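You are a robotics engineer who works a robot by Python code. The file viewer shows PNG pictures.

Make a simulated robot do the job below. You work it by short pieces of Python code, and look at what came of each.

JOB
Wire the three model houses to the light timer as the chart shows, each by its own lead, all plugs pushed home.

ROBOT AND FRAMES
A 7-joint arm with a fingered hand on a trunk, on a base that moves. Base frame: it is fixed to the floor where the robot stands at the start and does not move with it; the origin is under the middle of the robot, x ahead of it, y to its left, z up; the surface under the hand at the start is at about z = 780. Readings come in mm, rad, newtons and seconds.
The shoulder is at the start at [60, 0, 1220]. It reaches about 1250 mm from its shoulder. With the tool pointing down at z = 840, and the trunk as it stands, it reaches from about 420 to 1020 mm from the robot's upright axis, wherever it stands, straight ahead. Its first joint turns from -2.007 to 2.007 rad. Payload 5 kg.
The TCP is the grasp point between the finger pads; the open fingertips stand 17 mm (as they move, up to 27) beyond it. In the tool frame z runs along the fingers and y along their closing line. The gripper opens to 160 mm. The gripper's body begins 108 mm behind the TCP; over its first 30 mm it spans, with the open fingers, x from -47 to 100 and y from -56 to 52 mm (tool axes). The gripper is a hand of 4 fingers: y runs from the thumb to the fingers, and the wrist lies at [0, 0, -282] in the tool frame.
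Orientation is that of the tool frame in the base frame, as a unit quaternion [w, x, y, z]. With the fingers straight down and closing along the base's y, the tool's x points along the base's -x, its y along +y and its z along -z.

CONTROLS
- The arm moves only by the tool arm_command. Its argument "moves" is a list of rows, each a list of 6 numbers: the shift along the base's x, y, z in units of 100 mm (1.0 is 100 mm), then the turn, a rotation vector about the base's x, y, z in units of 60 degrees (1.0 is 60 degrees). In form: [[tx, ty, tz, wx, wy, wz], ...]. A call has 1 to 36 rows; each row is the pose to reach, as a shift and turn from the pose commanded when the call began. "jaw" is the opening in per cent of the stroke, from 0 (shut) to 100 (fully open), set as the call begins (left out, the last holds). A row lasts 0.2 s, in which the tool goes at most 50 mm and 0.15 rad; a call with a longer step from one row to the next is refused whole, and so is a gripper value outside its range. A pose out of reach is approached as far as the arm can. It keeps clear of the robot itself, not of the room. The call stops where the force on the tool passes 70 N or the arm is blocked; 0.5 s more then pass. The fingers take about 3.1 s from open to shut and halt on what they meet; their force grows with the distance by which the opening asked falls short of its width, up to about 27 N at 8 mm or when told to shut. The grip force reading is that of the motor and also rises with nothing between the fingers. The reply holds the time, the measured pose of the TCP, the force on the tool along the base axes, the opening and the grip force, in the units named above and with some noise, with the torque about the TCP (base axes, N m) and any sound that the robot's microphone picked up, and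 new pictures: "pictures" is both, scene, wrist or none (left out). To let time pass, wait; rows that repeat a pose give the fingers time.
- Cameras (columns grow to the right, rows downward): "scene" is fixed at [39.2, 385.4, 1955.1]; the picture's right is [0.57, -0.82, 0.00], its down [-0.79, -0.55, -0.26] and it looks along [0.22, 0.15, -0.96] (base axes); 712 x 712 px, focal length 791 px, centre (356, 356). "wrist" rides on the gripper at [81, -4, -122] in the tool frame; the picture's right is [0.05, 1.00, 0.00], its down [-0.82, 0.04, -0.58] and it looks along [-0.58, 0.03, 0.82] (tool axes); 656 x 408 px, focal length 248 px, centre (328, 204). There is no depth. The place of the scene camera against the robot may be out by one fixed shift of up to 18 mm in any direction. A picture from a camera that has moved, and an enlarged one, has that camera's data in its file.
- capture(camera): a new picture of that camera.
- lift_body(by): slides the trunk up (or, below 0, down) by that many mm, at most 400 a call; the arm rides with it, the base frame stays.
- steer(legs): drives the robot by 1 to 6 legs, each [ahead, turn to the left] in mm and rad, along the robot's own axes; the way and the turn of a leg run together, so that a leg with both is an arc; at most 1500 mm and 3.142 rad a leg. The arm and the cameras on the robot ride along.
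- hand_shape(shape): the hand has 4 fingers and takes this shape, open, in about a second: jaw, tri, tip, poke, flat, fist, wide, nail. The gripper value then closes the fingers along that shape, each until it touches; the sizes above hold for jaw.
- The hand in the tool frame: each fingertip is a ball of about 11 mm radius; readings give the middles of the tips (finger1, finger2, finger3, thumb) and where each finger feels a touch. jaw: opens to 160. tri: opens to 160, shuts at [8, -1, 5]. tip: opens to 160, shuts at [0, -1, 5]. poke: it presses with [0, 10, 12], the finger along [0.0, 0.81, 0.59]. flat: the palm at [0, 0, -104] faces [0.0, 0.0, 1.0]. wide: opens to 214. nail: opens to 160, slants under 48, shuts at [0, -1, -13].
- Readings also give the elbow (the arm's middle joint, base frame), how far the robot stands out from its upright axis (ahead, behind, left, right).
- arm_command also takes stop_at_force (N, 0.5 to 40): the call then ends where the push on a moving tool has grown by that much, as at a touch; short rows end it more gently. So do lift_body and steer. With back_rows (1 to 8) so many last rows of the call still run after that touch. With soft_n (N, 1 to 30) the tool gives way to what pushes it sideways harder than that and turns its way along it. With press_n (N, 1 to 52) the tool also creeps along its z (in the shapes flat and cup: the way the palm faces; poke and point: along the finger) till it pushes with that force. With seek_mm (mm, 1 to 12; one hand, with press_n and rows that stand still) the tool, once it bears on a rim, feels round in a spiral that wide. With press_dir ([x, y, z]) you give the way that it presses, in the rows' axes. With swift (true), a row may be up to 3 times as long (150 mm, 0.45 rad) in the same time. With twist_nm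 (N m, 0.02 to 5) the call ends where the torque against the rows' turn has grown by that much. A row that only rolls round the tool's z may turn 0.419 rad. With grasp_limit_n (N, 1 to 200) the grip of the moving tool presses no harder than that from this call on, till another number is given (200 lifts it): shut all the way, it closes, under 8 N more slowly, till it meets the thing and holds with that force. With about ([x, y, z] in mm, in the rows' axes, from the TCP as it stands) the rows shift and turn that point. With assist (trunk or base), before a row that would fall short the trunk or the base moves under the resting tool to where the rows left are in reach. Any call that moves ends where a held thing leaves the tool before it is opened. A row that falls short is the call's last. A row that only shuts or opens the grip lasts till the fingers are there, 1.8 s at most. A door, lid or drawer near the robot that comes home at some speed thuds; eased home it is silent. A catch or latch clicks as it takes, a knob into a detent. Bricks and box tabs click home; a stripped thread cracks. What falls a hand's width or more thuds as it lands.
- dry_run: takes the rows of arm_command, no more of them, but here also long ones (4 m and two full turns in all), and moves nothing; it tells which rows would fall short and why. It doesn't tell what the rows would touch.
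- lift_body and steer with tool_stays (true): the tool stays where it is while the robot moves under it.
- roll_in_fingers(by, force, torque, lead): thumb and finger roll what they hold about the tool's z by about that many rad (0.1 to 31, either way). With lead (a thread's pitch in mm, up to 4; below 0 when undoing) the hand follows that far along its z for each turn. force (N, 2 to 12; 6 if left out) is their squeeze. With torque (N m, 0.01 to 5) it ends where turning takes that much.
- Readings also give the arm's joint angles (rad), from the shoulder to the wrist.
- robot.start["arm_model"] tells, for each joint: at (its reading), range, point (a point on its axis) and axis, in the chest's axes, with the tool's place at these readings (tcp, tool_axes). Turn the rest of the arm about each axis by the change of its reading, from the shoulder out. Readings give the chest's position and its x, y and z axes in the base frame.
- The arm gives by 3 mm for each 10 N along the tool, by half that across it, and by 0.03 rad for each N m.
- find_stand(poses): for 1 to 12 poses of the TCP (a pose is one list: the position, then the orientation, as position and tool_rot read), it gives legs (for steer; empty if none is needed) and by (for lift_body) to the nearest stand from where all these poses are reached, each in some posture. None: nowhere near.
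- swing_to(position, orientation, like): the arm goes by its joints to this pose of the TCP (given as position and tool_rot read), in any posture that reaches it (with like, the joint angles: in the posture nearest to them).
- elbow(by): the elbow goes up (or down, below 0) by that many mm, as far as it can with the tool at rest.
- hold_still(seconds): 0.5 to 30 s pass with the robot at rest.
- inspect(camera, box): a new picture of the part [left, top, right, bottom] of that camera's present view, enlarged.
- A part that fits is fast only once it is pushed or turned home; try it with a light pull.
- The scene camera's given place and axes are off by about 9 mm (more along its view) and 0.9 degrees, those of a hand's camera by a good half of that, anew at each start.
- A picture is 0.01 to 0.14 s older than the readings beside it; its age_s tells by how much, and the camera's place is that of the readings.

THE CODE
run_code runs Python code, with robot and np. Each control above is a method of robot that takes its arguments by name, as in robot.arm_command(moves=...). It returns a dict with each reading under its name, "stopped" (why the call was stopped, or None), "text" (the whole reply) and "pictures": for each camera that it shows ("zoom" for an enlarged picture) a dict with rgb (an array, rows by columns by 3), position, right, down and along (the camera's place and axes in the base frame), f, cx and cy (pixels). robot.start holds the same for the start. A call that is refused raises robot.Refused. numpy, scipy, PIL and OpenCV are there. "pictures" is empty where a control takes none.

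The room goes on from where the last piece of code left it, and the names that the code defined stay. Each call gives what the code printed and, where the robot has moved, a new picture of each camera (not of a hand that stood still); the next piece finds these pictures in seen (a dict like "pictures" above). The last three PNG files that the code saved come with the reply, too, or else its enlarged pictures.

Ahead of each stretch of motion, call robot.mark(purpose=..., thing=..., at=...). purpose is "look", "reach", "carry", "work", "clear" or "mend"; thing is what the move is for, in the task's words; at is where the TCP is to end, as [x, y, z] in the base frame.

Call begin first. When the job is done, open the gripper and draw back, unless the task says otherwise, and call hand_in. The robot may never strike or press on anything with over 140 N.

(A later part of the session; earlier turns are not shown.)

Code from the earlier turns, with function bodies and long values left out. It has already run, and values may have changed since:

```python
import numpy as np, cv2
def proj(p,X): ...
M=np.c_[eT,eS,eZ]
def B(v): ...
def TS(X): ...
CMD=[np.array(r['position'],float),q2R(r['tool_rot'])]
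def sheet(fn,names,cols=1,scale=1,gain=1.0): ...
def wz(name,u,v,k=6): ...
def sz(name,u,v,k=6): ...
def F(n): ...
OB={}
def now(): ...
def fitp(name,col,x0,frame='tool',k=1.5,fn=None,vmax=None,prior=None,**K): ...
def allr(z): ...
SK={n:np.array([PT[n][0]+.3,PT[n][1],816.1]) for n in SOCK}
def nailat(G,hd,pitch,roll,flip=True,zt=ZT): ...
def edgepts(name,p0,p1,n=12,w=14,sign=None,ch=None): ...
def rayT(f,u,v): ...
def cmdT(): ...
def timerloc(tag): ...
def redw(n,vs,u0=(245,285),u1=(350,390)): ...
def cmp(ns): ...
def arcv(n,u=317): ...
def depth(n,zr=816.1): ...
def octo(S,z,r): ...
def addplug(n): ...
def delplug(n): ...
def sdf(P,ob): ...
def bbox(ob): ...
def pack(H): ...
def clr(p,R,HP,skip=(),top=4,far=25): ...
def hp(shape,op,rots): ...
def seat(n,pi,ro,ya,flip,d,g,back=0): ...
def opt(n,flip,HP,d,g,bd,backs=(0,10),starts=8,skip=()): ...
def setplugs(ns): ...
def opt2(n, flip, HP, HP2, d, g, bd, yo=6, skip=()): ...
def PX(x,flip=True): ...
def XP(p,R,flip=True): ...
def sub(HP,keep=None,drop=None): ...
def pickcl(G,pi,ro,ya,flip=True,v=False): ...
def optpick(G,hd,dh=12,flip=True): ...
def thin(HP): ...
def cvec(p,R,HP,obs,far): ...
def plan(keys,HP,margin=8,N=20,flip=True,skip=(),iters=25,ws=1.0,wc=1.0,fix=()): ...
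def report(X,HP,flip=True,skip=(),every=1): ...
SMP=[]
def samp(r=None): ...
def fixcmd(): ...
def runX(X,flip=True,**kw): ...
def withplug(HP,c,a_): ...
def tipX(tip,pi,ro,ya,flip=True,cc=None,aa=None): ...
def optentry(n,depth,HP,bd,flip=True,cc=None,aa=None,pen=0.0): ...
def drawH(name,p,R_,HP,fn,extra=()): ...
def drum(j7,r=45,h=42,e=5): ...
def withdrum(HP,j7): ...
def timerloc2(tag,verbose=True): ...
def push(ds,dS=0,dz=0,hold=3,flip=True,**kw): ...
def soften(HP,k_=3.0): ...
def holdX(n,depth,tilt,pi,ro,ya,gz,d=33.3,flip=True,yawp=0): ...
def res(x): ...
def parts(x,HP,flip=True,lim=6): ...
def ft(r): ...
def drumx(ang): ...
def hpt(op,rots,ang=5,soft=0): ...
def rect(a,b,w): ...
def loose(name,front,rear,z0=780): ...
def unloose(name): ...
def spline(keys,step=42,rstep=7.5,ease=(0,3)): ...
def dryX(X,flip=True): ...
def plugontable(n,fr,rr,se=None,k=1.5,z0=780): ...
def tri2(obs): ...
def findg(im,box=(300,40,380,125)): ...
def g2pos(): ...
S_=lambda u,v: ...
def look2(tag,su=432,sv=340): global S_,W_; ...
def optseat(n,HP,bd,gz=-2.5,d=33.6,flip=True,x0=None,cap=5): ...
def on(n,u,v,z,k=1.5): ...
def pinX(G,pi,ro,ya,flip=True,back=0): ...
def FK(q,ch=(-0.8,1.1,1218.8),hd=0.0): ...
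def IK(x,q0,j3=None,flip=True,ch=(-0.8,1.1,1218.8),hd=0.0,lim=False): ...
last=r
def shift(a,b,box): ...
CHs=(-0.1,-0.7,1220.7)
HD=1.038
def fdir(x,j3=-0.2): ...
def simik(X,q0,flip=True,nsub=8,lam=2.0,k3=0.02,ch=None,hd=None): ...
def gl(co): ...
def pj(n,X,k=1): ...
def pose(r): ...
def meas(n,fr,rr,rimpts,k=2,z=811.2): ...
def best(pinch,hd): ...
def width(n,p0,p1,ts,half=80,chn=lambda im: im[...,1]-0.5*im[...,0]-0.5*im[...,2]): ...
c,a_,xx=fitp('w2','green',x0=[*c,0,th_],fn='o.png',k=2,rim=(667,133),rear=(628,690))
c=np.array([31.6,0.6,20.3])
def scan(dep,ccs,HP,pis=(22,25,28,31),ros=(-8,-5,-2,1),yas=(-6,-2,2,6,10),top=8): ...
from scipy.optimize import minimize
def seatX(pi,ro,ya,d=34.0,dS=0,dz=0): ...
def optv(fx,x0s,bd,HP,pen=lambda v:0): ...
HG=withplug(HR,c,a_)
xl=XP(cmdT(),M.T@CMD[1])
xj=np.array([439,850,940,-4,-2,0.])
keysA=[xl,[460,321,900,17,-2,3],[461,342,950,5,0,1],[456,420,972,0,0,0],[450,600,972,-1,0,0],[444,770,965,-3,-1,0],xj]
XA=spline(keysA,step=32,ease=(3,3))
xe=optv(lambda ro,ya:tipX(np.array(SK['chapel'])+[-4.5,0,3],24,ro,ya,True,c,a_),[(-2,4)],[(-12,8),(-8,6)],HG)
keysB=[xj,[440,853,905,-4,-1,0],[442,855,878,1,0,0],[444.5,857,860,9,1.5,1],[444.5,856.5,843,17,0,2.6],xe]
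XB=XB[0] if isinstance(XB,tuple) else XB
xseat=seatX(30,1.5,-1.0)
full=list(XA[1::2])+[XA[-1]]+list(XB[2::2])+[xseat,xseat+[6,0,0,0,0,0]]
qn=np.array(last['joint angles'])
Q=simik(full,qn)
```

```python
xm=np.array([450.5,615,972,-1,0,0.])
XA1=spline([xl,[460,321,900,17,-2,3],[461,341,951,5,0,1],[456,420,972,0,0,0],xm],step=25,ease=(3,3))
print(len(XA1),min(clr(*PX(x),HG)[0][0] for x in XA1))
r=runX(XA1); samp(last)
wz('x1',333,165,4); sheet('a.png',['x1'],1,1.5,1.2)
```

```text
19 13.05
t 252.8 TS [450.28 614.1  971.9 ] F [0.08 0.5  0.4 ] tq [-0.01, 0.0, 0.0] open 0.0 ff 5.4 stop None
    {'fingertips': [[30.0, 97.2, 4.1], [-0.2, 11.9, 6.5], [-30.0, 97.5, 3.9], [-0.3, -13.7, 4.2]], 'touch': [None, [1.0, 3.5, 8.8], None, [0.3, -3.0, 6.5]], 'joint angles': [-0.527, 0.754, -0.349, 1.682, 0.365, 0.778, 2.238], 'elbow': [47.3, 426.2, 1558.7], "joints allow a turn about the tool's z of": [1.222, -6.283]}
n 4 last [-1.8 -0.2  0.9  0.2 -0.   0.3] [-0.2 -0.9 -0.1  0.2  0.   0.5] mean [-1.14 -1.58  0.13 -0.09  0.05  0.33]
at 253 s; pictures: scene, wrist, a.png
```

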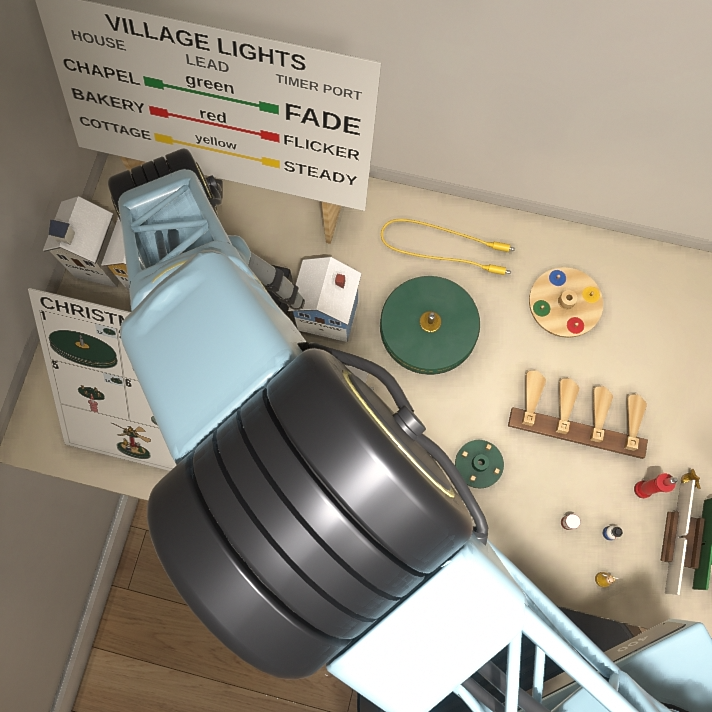

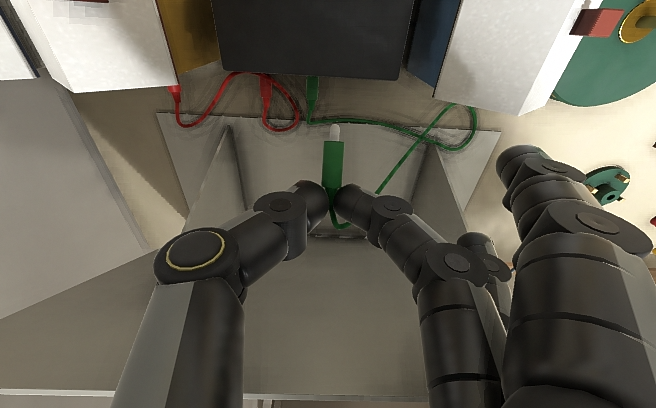

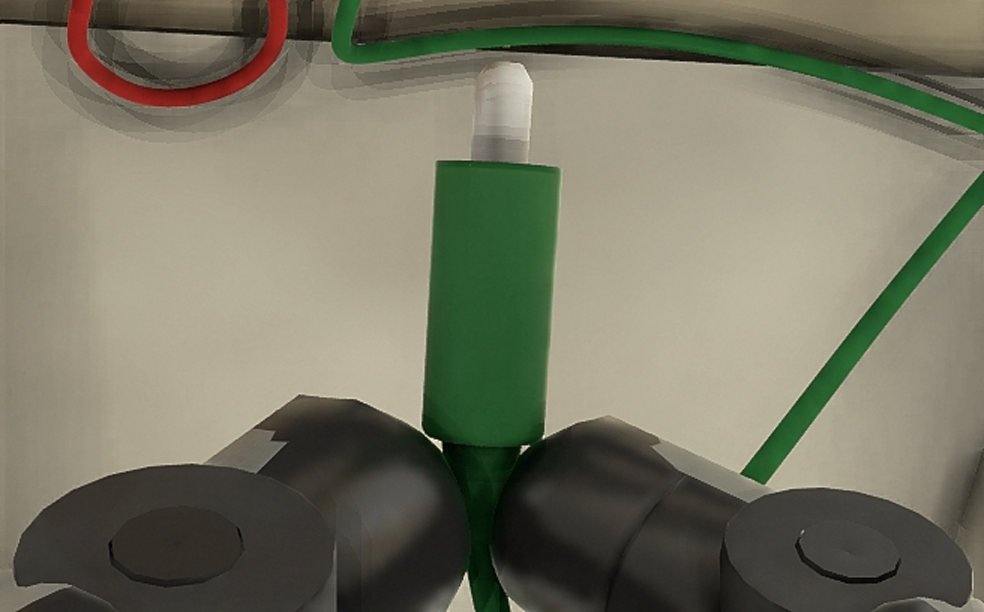

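```python
try:
    print(timerloc2('x2'))
except Exception as e: print('loc',e)
wz('x3',329,171,4.6)
c2,a2,xx=fitp('x3','green',x0=[*c,0.03,np.radians(22.5)],fn='o.png')
print(cmdT())
```

```text
{'L': [0.3695, 0.0], 'R': [-0.2618, 0.0016], 'F': [-0.1603, 0.0005]} d [-0.66 -0.4  -0.01] tcp [448.04 614.37 972.9 ] cmd [450.5 615.  972. ]
[448.04 614.37 972.9 ]
x3 front [30.5, 0.24, 23.11] yaw 0.8 pitch 25.2 tip [38.65, 0.35, 26.94] d35 [-1.2, -0.2, 8.2] n 123 cost 4.1 k [] sd [0.21, 0.03, 0.4] [0.15 1.23]
[450.5 615.  972. ]
at 253 s; pictures: o.png
```

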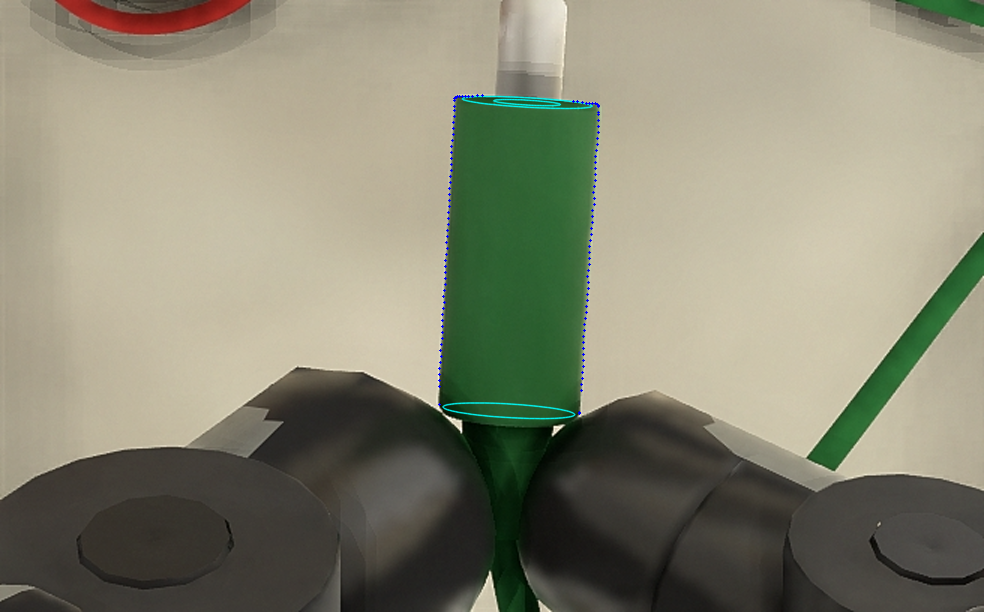

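```python
c,a_=np.array([30.8,0.25,22.6]),np.array([np.cos(np.radians(24)),0.014,np.sin(np.radians(24))]); a_/=np.linalg.norm(a_)
def setcmd(x,flip=True):
    p_,R_=PX(np.array(x,float),flip); CMD[0]=B(p_); CMD[1]=M@R_
setcmd(xm+np.array([-1.6,-0.9,0.3,0,0,0.3])); SMP.clear()
HR=hpt(3,(15,)); HG=withplug(HR,c,a_)
x0=XP(cmdT(),M.T@CMD[1])
xj=np.array([440.5,848,945,-4,-2,0.])
XA2=spline([x0,[446,760,967,-3,-1,0],xj],step=20,ease=(2,3))
print(len(XA2),[round(clr(*PX(x),HG)[0][0],1) for x in XA2])
r=runX(XA2); samp(last)
wz('x4',329,171,4.6); wz('x5',328,70,3); sheet('a.png',['x4','x5'],1,1.5,1.2)
```

```text
15 [11.8, 11.9, 12.0, 12.1, 12.1, 11.9, 11.7, 11.5, 11.1, 10.6, 10.0, 9.4, 9.0, 8.6, 8.5]
t 256.2 TS [441.39 847.49 943.6 ] F [-0.09  0.89 -0.6 ] tq [-0.01, 0.04, 0.02] open 0.0 ff 5.3 stop None
    {'fingertips': [[30.0, 97.2, 4.1], [-0.2, 11.9, 6.5], [-30.0, 97.5, 3.9], [-0.3, -13.7, 4.2]], 'touch': [None, [0.8, 2.6, 8.5], None, [0.9, -3.3, 7.0]], 'joint angles': [-0.545, 1.199, -0.314, 0.801, 0.361, 1.244, 2.527], 'elbow': [39.6, 533.2, 1364.9], "joints allow a turn about the tool's z of": [0.524, -5.934]}
n 2 last [ 1.6  0.6  0.6 -0.  -0.1  0.2] [ 0.9 -0.5 -1.4  0.2  0.1  0.2] mean [ 1.22  0.06 -0.38  0.09 -0.01  0.19]
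at 256 s; pictures: scene, wrist, a.png
```

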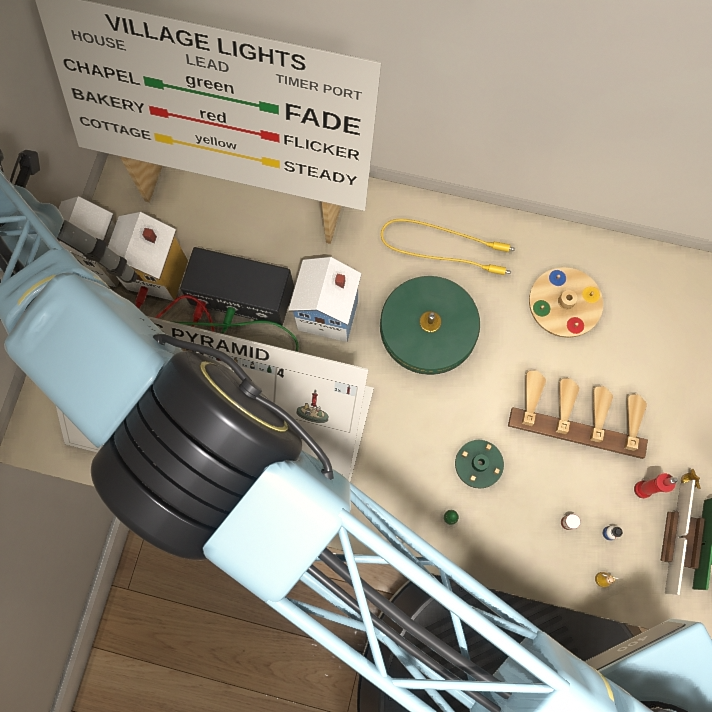

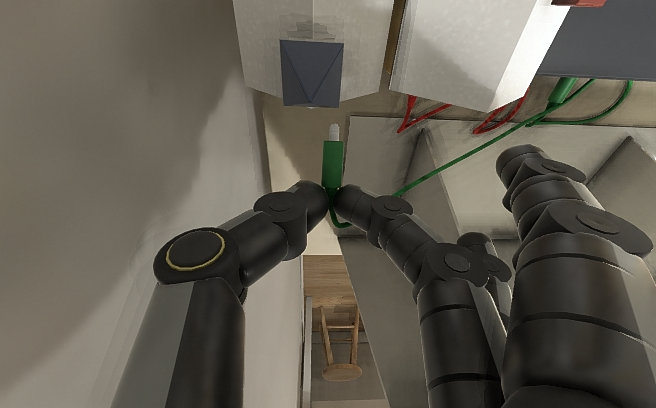

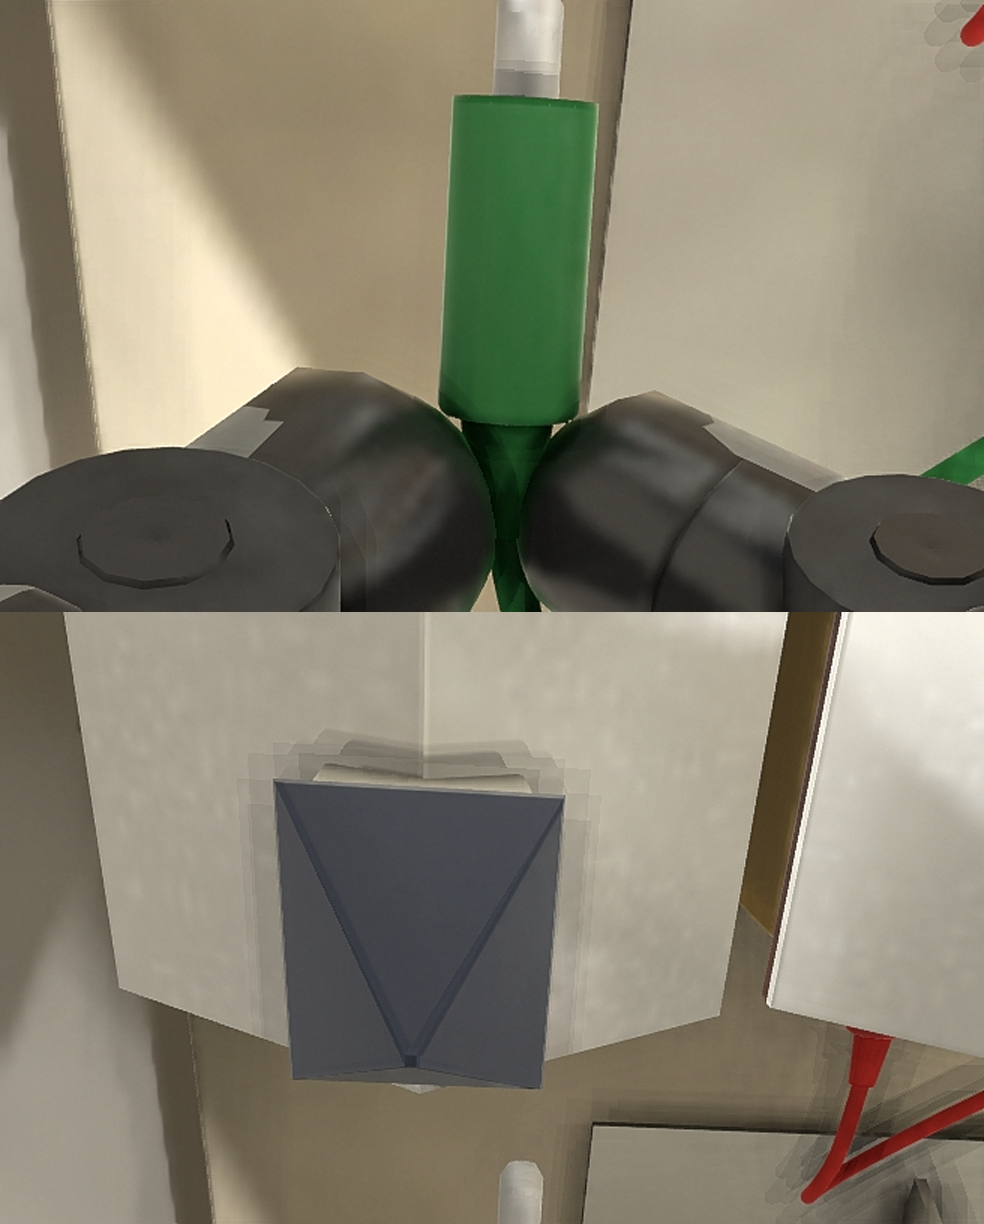

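```python
wz('x6',560,115,3.4); sz('x7',235,320,4.5)
sheet('a.png',['x6'],1,2,1.4); sheet('b.png',['x7'],1,1.6,1.4)
def pj(n,X,k=1): return (np.array(proj(F(n),B(np.array(X,float))))*k).round(0)
for nm,X,uv in (('apex',(508.4,860.3,978),(411,1059-612)),('sp bl',(519.7,872,949),(275,781-612)),('sp br',(519.7,849,949),(565,798-612)),('sp fl',(496.7,872,949),(293,1079-612)),('sp fr',(496.7,849,949),(542,1088-612)),('ridge',(490.7,860.3,930.4),(420,1093-612)),('eave l',(490.7,899.06,895),(119,988-612)),('eave r',(490.7,821.46,895),(720,1015-612)),('bak eave',(491,812.8,891.2),(770,1006-612)),('plate',(436.3,822.1,784.3),(594,1125-612))):
    print(nm,pj('x5',X,1.5),uv,on('x5',*uv,X[2]).round(1))
print(XP(*now()).round(2))
```

```text
apex [411. 474.] (411, 447) [510.1 860.3 978. ]
sp bl [271. 197.] (275, 169) [521.6 871.5 949. ]
sp br [562. 214.] (565, 186) [521.6 849.  949. ]
sp fl [289. 493.] (293, 467) [499.1 871.5 949. ]
sp fr [539. 504.] (542, 476) [499.2 848.9 949. ]
ridge [420. 494.] (420, 481) [492.1 860.3 930.4]
eave l [127. 388.] (119, 376) [492.1 899.9 895. ]
eave r [713. 415.] (720, 403) [492.3 820.8 895. ]
bak eave [770. 408.] (770, 394) [492.8 813.2 891.2]
plate [585. 518.] (594, 513) [437.6 820.1 784.3]
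[442.06 848.62 945.63  -3.92  -2.01   0.19]
at 256 s; pictures: a.png, b.png
```

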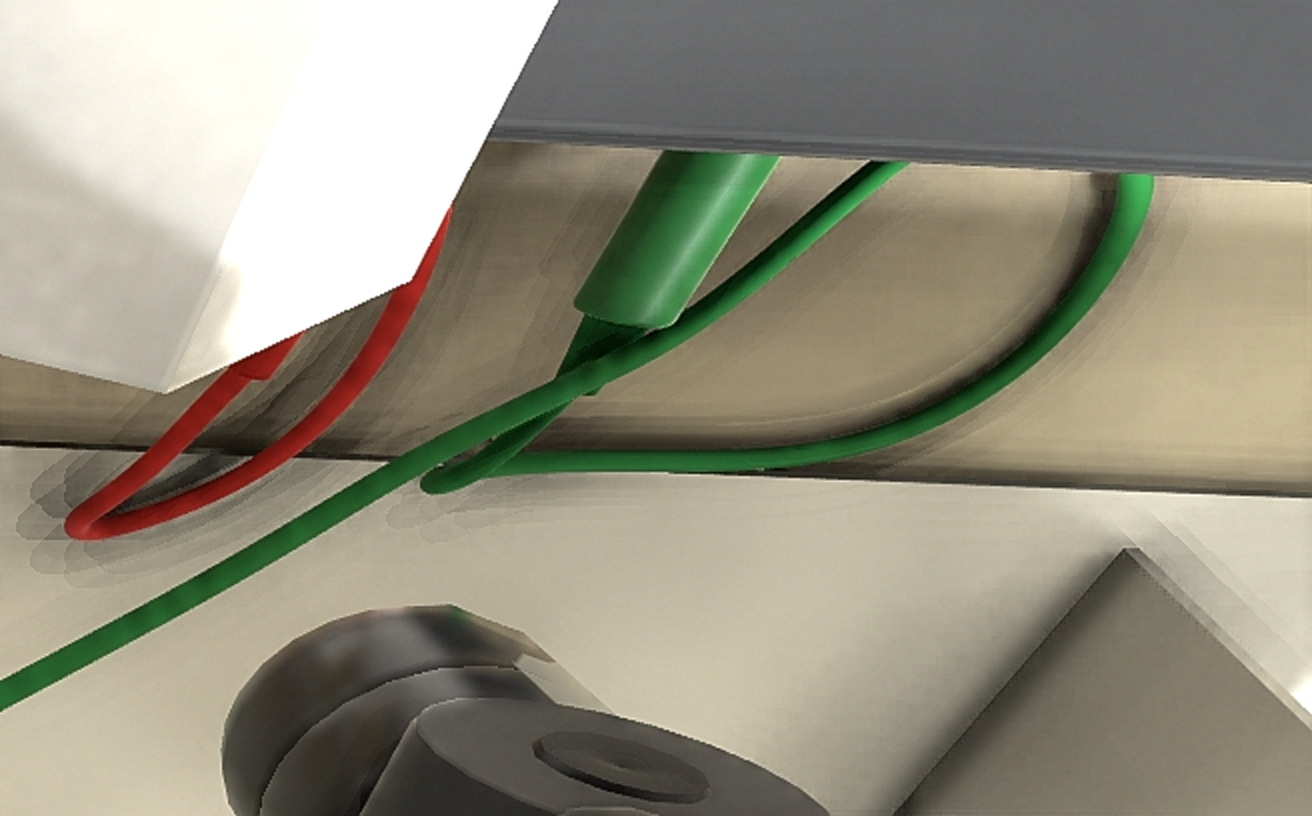

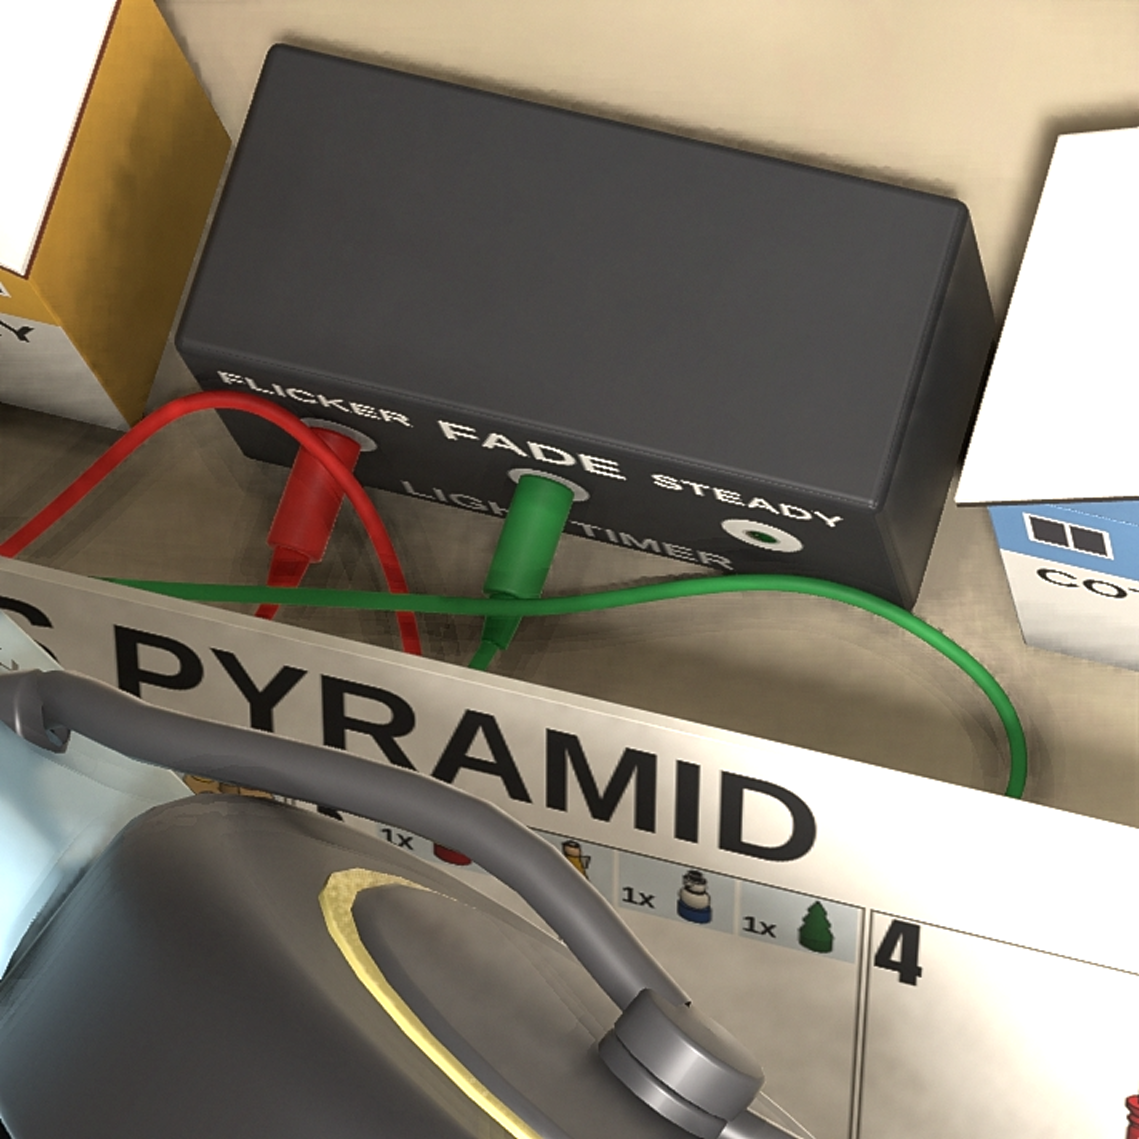

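```python
OB.pop('spire',None)
for i,(z0_,z1_) in enumerate(((949,958),(958,965),(965,970),(970,974),(974,978.5))):
    hw=lambda z:0.6+(978-min(z,978))*10.9/29
    OB['spire%d'%i]=(1,860.3-hw((z0_+z1_)/2-1),860.3+hw((z0_+z1_)/2-1),[(508.4-hw(z0_),z0_),(508.4+hw(z0_),z0_),(508.4+hw(z1_),z1_),(508.4-hw(z1_),z1_)])
m=HG[1]=='cam'; Pc=HG[0][m]; print(len(Pc)); 
for xx_ in range(50,100,6):
    s_=Pc[(Pc[:,0]>=xx_)&(Pc[:,0]<xx_+6)]
    if len(s_): print(xx_,(s_[:,2]+s_[:,3]).max().round(1),(s_[:,1]-s_[:,3]).min().round(1),(s_[:,1]+s_[:,3]).max().round(1))
ex=np.array([[x_,y_,-111,3] for x_ in (76,80,84,88) for y_ in (-13,-9,-5,-1,3)],float)
HG2=(np.vstack([HG[0],ex]),np.r_[HG[1],['cam']*len(ex)])
rows=[];v=np.array([442,855,880,0,0.])
for pi in (0,3,6,9,12,15,18,21,24):
    zt=np.interp(pi,[0,9,15,24],[884,862,848,824.5])
    fx=lambda v:np.array([v[0],v[1],v[2],pi,v[3],v[4]])
    s_=minimize(lambda w:-clr(*PX(fx(w)),HG2)[0][0]+0.004*(w[2]-zt)**2+0.01*(w[4]-v[4])**2+0.01*(w[3]-v[3])**2,np.r_[v[:2],zt,v[3:]],method='Nelder-Mead',options=dict(initial_simplex=np.r_[v[:2],zt,v[3:]]+np.vstack([np.zeros(5),np.diag([2,2,3,1.5,2])]),xatol=0.05,fatol=0.01,maxfev=500))
    v=s_.x; rows.append(fx(v)); print(fx(v).round(1),parts(fx(v),HG2,True,7))
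```

```text
150
50 -128.0 -8.0 2.0
56 -128.0 -8.0 2.0
62 -128.0 -8.0 2.0
68 -128.0 -8.0 2.0
74 -112.0 -18.0 10.0
80 -112.0 -18.0 10.0
86 -112.0 -18.0 10.0
92 -112.0 -18.0 10.0
98 -112.0 -18.0 10.0
[444.  858.7 873.2   0.    8.   -4.6] []
[445.6 860.4 873.4   3.    7.3  -2.4] []
[446.9 861.7 868.8   6.    6.3  -1.4] [(5.65, 'palm', 'placard'), (5.65, 'plug', 'chap'), (5.65, 'th', 'wall'), (6.44, 'cam', 'spire4'), (6.71, 'f1', 'bakroof')]
[447.  860.2 864.8   9.    3.6   0.7] [(4.6, 'flange', 'placard'), (4.6, 'th', 'wall'), (4.61, 'plug', 'chap'), (4.62, 'f1', 'bakroof'), (4.72, 'palm', 'placard'), (5.47, 'cam', 'spire4'), (5.6, 'f1', 'bak')]
[447.1 859.6 858.8  12.    1.5   1.9] [(3.54, 'cam', 'spire4'), (3.54, 'palm', 'placard'), (3.54, 'th', 'wall'), (3.57, 'plug', 'chap'), (3.59, 'f1', 'bak'), (3.61, 'flange', 'placard'), (4.44, 'f1', 'bakroof')]
[445.2 859.7 848.9  15.    0.8   2.6] [(3.05, 'cam', 'spire4'), (3.05, 'flange', 'placard'), (3.05, 'th', 'wall'), (3.07, 'palm', 'placard'), (3.71, 'cam', 'spire3'), (4.29, 'f1', 'bak'), (4.59, 'plug', 'chap'), (6.4, 'cam', 'spire2')]
[444.2 859.5 840.9  18.    0.2   4. ] [(3.21, 'palm', 'placard'), (3.21, 'th', 'wall'), (3.22, 'flange', 'placard'), (3.23, 'cam', 'spire4'), (3.24, 'f1', 'bak'), (4.03, 'link6', 'placard'), (4.68, 'cam', 'spire3'), (4.9, 'plug', 'chap')]
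[445.2 858.9 834.9  21.   -0.5   3.6] [(3.27, 'f1', 'bak'), (3.27, 'palm', 'placard'), (3.27, 'th', 'wall'), (3.28, 'link6', 'placard'), (3.31, 'plug', 'chap'), (4.64, 'flange', 'placard')]
[443.  853.7 820.2  24.   -3.5   4.2] [(4.96, 'f1', 'bak'), (4.96, 'f1', 'p_bakery'), (4.96, 'palm', 'placard'), (5.08, 'plug', 'chap'), (6.51, 'th', 'wall'), (6.79, 'f3', 'rib2'), (6.94, 'flange', 'placard')]
at 256 s; pictures: none, as the robot has not moved
```

```python
xe=tipX(np.array(SK['chapel'])+[-4.5,0,1.5],25,-2.2,4.2,True,c,a_)
keysB=[xj,[442,854,915,-3.5,1.5,-1],[444,858,888,-0.5,5,-2],[446.5,860.5,871,6,4.5,-0.5],[447,859.8,859,12,1.5,1.9],[445.3,859.7,849.2,15,0.8,2.6],[444.3,859.4,841,18,0.2,3.8],[444.6,858.6,833.3,21,-0.8,3.9],xe]
XB=spline(keysB,step=9,rstep=2.5,ease=(2,2)); print(len(XB)); report(XB,HG2)
dryX(XB)
```

```text
20
0 [440.6, 848.6, 942.1, -4.0, -1.7, -0.1] [(8.73, 'f3', 'placard'), (11.11, 'th', 'wall')] mid 8.33
1 [440.9, 849.9, 936.4, -3.9, -1.1, -0.2] [(6.35, 'palm', 'placard'), (10.45, 'th', 'wall')] mid 4.67
2 [441.3, 851.6, 927.8, -3.8, -0.1, -0.5] [(5.4, 'palm', 'placard'), (9.59, 'th', 'wall')] mid 5.27
3 [441.8, 853.3, 919.2, -3.6, 0.9, -0.8] [(5.23, 'palm', 'placard'), (8.97, 'th', 'wall')] mid 5.23
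4 [442.2, 854.7, 910.5, -3.3, 2.1, -1.2] [(5.39, 'palm', 'placard'), (7.5, 'f1', 'bakroof')] mid 5.24
5 [442.8, 856.0, 901.8, -2.7, 3.4, -1.7] [(4.42, 'palm', 'placard'), (7.33, 'f1', 'bakroof')] mid 3.16
6 [443.5, 857.2, 893.1, -1.6, 4.5, -2.0] [(4.16, 'palm', 'placard'), (7.35, 'f1', 'bakroof')] mid 4.97
7 [444.4, 858.6, 884.5, 0.4, 5.2, -1.9] [(5.82, 'palm', 'placard'), (7.49, 'f1', 'bakroof')] mid 5.92
8 [445.4, 859.7, 877.8, 2.8, 5.3, -1.5] [(6.08, 'palm', 'placard'), (6.69, 'th', 'wall')] mid 5.86
9 [446.2, 860.4, 872.7, 5.1, 4.8, -0.8] [(5.54, 'th', 'wall'), (5.67, 'palm', 'placard')] mid 5.07
10 [446.9, 860.5, 868.7, 7.3, 3.9, 0.0] [(4.61, 'th', 'wall'), (4.81, 'f1', 'bakroof')] mid 4.26
11 [447.2, 860.3, 865.1, 9.3, 2.9, 0.9] [(3.92, 'th', 'wall'), (4.01, 'f1', 'bakroof')] mid 3.67
12 [447.2, 859.9, 860.8, 11.3, 1.8, 1.7] [(3.43, 'th', 'wall'), (3.6, 'palm', 'placard')] mid 3.13
13 [446.2, 859.7, 854.0, 13.6, 1.0, 2.2] [(1.54, 'cam', 'spire4'), (3.08, 'palm', 'placard')] mid 2.55
14 [444.9, 859.7, 846.7, 15.9, 0.7, 3.0] [(2.55, 'cam', 'spire4'), (2.93, 'palm', 'placard')] mid 1.86
15 [444.3, 859.4, 840.8, 18.1, 0.2, 3.8] [(3.08, 'palm', 'placard'), (3.32, 'th', 'wall')] mid 2.06
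16 [444.6, 858.8, 834.8, 20.4, -0.6, 3.9] [(2.26, 'link6', 'placard'), (3.33, 'f1', 'bak')] mid 3.44
17 [444.4, 858.1, 829.5, 22.7, -1.4, 4.0] [(3.4, 'palm', 'placard'), (3.56, 'th', 'wall')] mid 3.21
18 [443.9, 857.7, 826.4, 24.2, -1.9, 4.1] [(3.04, 'palm', 'placard'), (3.71, 'th', 'wall')] mid 2.95
19 [443.6, 857.5, 824.9, 25.0, -2.2, 4.2] [(2.86, 'palm', 'placard'), (3.79, 'th', 'wall')] mid 2.95
every row is in reach
fingertips at the last pose, as now bent (base frame): [[178.0, 884.0, 837.0], [119.0, 949.0, 818.0], [130.0, 860.0, 811.0], [108.0, 971.0, 820.0]]
at 256 s; pictures: scene, wrist
```

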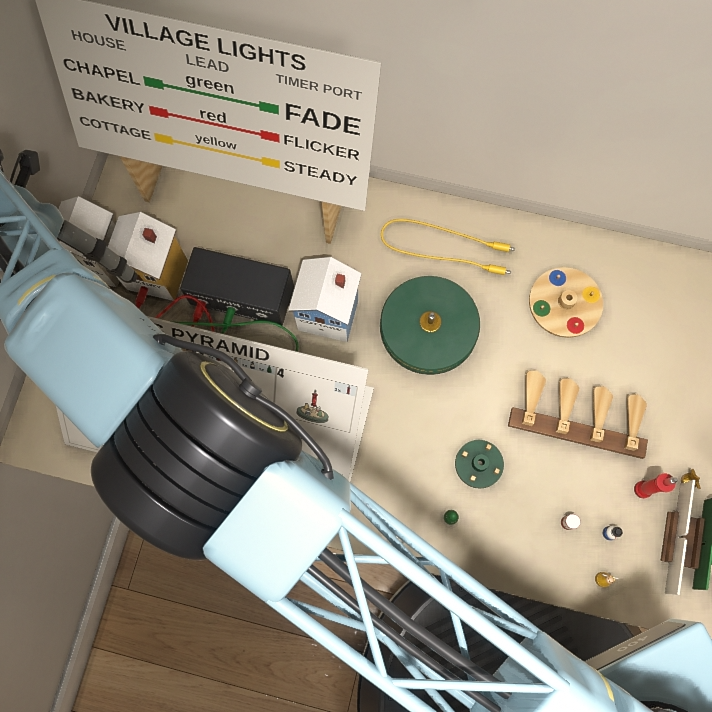

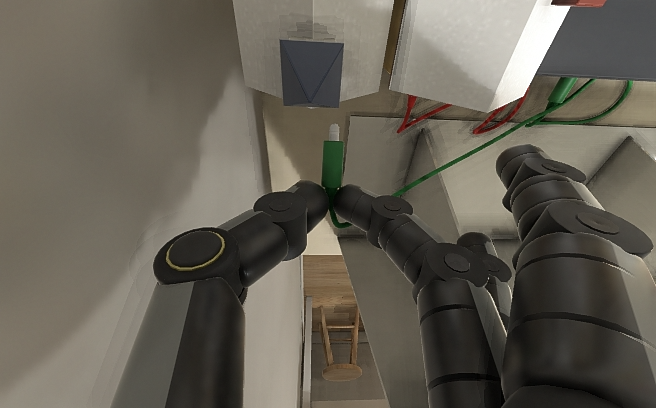

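```python
XB=np.array(XB); XB[1:8,0]+=1.0; XB[13:16,2]+=[1.5,1.0,0.3]
r=runX(list(XB[:12]),stop_at_force=3.5); samp(last)
wz('y1',328,100,2.2); sheet('a.png',['y1'],1,2,1.2)
for nm,X in (('apex',(508.4,860.3,978)),('sp fl',(496.7,871.7,949)),('sp fr',(496.7,848.9,949)),('ridge',(490.7,860.3,930.4)),('eave l',(490.7,899.9,895)),('eave r',(490.7,820.8,895)),('bak eave',(491,813.2,891.2)),('plate',(436.3,820.1,784.3))):
    print(nm,pj('y1',X,2))
print(XP(*now()).round(2))
```

```text
t 260.1 TS [446.94 861.   864.6 ] F [0.08 0.5  0.2 ] tq [-0.01, 0.01, 0.02] open 0.0 ff 5.3 stop None
    {'fingertips': [[30.0, 97.2, 4.1], [-0.2, 11.9, 6.5], [-30.0, 97.5, 3.9], [-0.3, -13.7, 4.2]], 'touch': [None, [1.1, 3.4, 7.9], None, [0.0, -3.0, 6.6]], 'joint angles': [-0.661, 1.222, -0.401, 0.986, 0.319, 0.876, 2.576], 'elbow': [-12.6, 534.2, 1354.7], "joints allow a turn about the tool's z of": [0.524, -6.109]}
n 4 last [-0.1  1.1  0.4 -0.1 -0.   0. ] [-0.3  0.7 -0.5  0.1 -0.1  0.1] mean [ 0.51  0.49 -0.22  0.05 -0.02  0.13]
apex [867. 593.]
sp fl [444. 711.]
sp fr [1009.  753.]
ridge [710. 725.]
eave l [256. 561.]
eave r [1161.  628.]
bak eave [1230.  621.]
plate [883. 764.]
[447.12 861.37 865.48   9.3    2.76   0.93]
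at 260 s; pictures: scene, wrist, a.png
```

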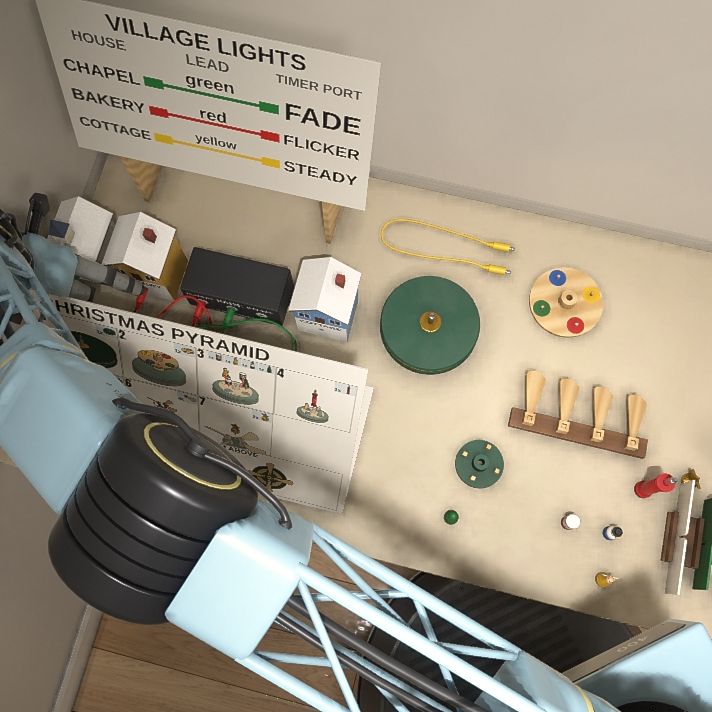

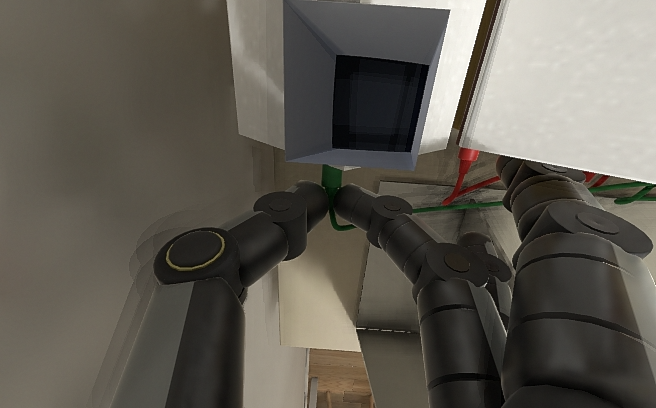

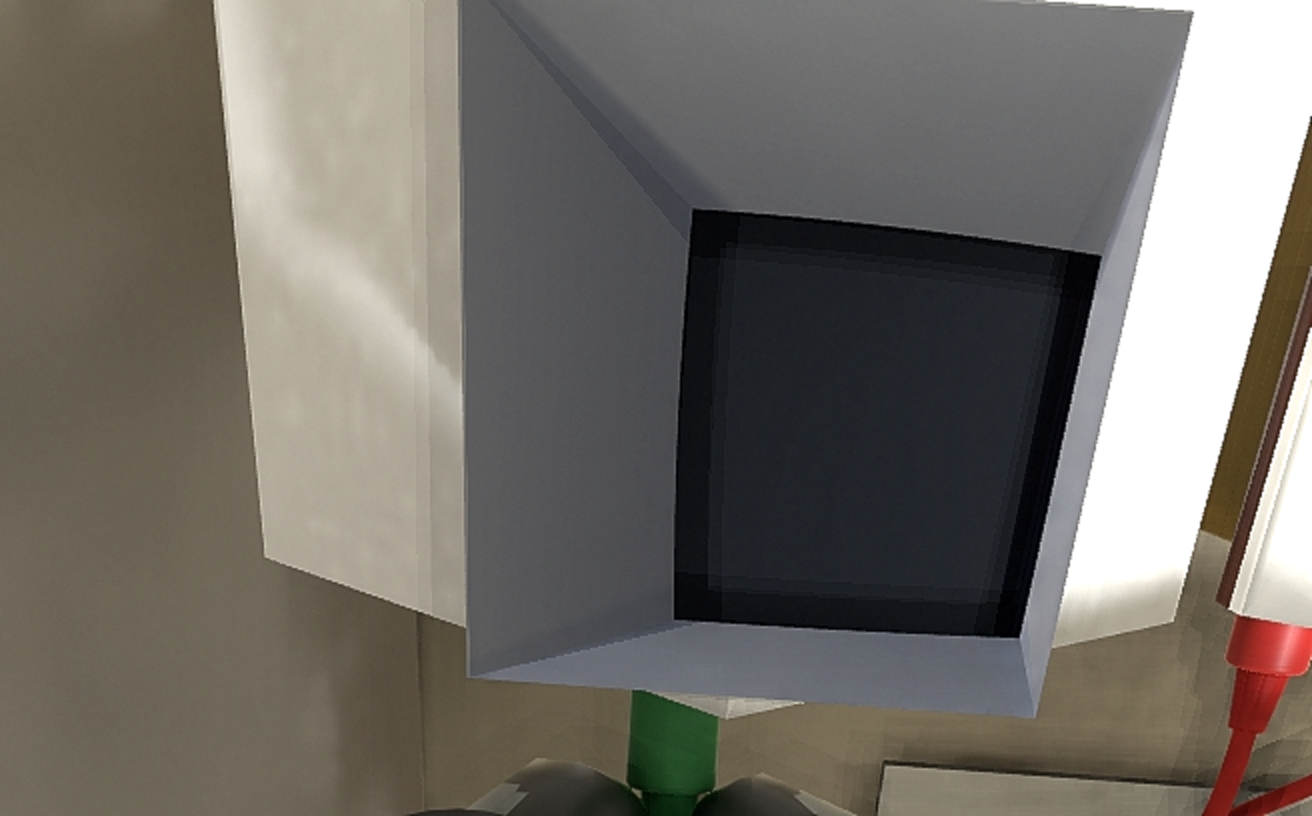

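```python
setcmd(XB[11]+np.array([-0.2,1.3,0,0,0,0])); SMP.clear()
r=runX(list(XB[12:]),stop_at_force=3.5); samp(last)
wz('y2',333,125,4.6); wz('y3',329,171,4.6); sheet('a.png',['y2'],1,2,1.3)
print(XP(*now()).round(2), pj('y2',SK['chapel'],2))
```

```text
t 262.4 TS [446.78 856.36 822.1 ] F [-0.69  0.15  0.1 ] tq [0.01, 0.02, 0.02] open 0.0 ff 5.5 stop None
    {'fingertips': [[30.0, 97.2, 4.1], [-0.2, 11.9, 6.5], [-30.0, 97.5, 3.9], [-0.3, -13.7, 4.2]], 'touch': [None, [1.2, 3.4, 8.6], None, [0.1, -3.2, 6.7]], 'joint angles': [-0.834, 1.318, -0.583, 1.033, 0.199, 0.757, 2.721], 'elbow': [-93.3, 529.2, 1312.3], "joints allow a turn about the tool's z of": [0.524, -6.283]}
n 2 last [ 1.4 -0.2 -1.2 -0.1  0.1  0. ] [ 3.1 -1.1 -2.8  0.   0.3  0.3] mean [ 2.27 -0.66 -1.98 -0.02  0.19  0.14]
[445.04 857.32 823.72  24.88  -2.28   4.24] [679. 353.]
at 262 s; pictures: scene, wrist, a.png
```

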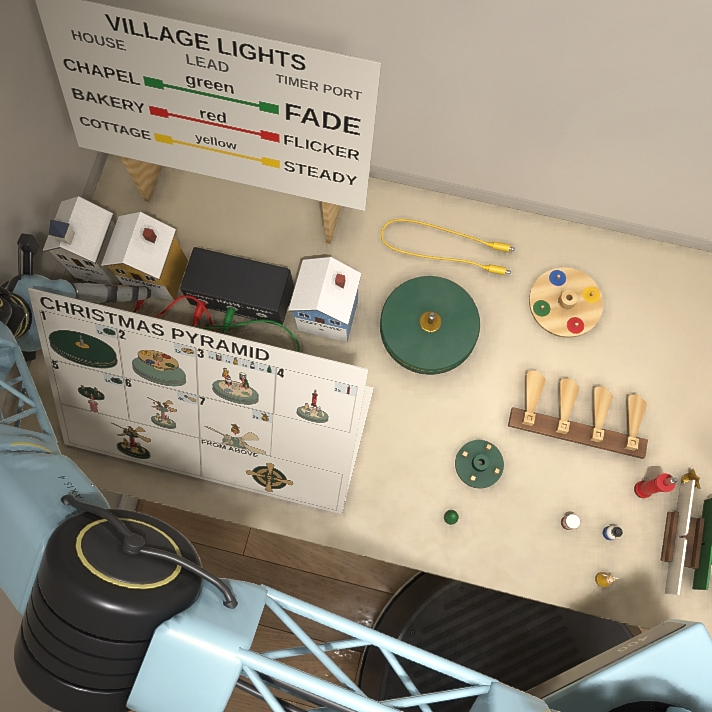

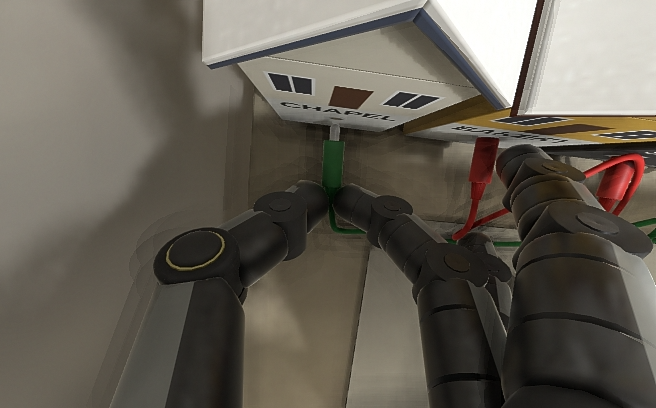

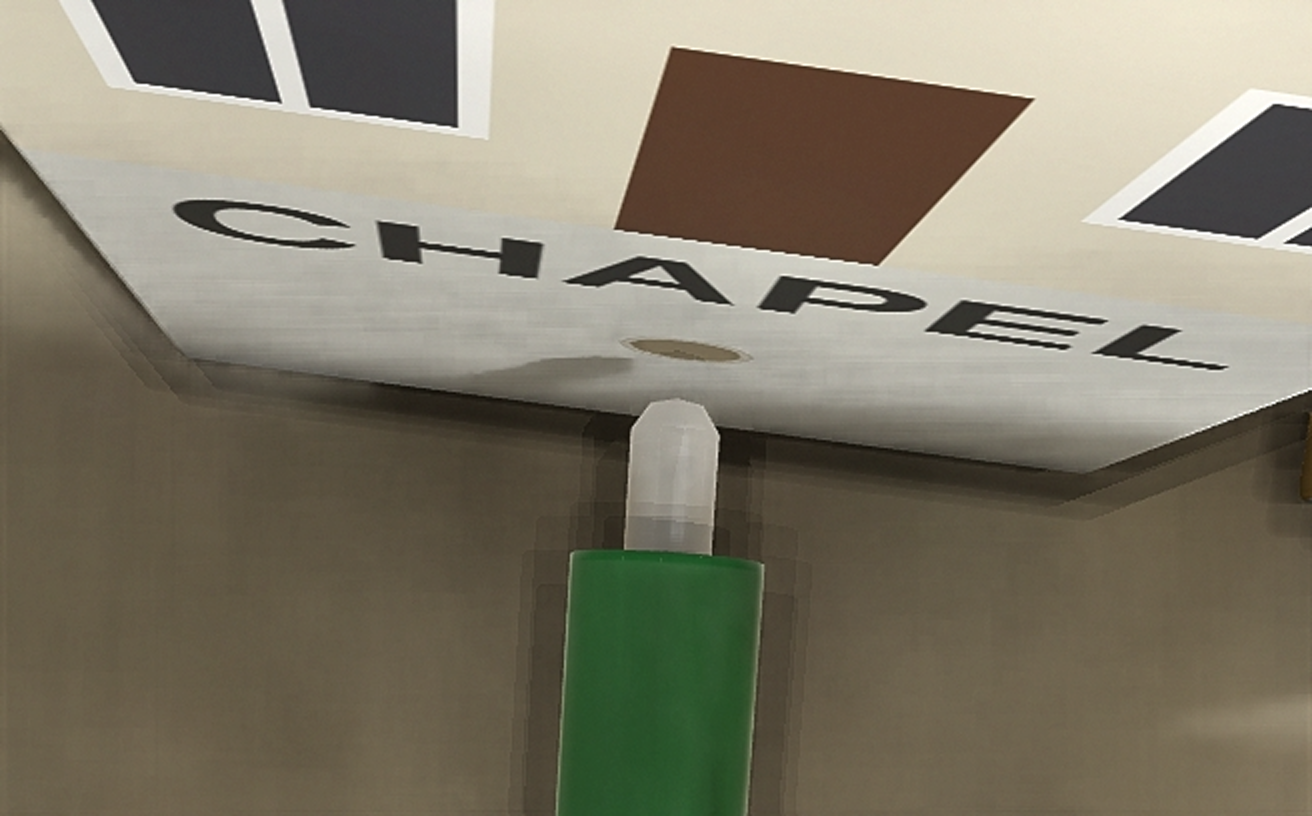

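```python
wz('y4',336,120,6); wz('y5',485,160,6); wz('y6',283,118,6); wz('y7',380,130,6)
sheet('a.png',['y4'],1,2,1.3); sheet('b.png',['y5'],1,2,1.5)
c2,a2,xx=fitp('y3','green',x0=[*c,0.014,np.radians(24)],fn='o.png')
robot.dry_run(moves=[[0,0,0,0,0,0]]); print(XP(*now()).round(2))
```

```text
y3 front [31.0, 0.32, 22.55] yaw 1.0 pitch 23.2 tip [39.27, 0.45, 26.1] d35 [-1.2, -0.2, 8.7] n 120 cost 12.8 k [] sd [0.25, 0.04, 0.46] [0.16 1.51]
[445.04 857.32 823.72  24.88  -2.28   4.24]
at 262 s; pictures: scene, wrist, a.png, b.png, o.png
```

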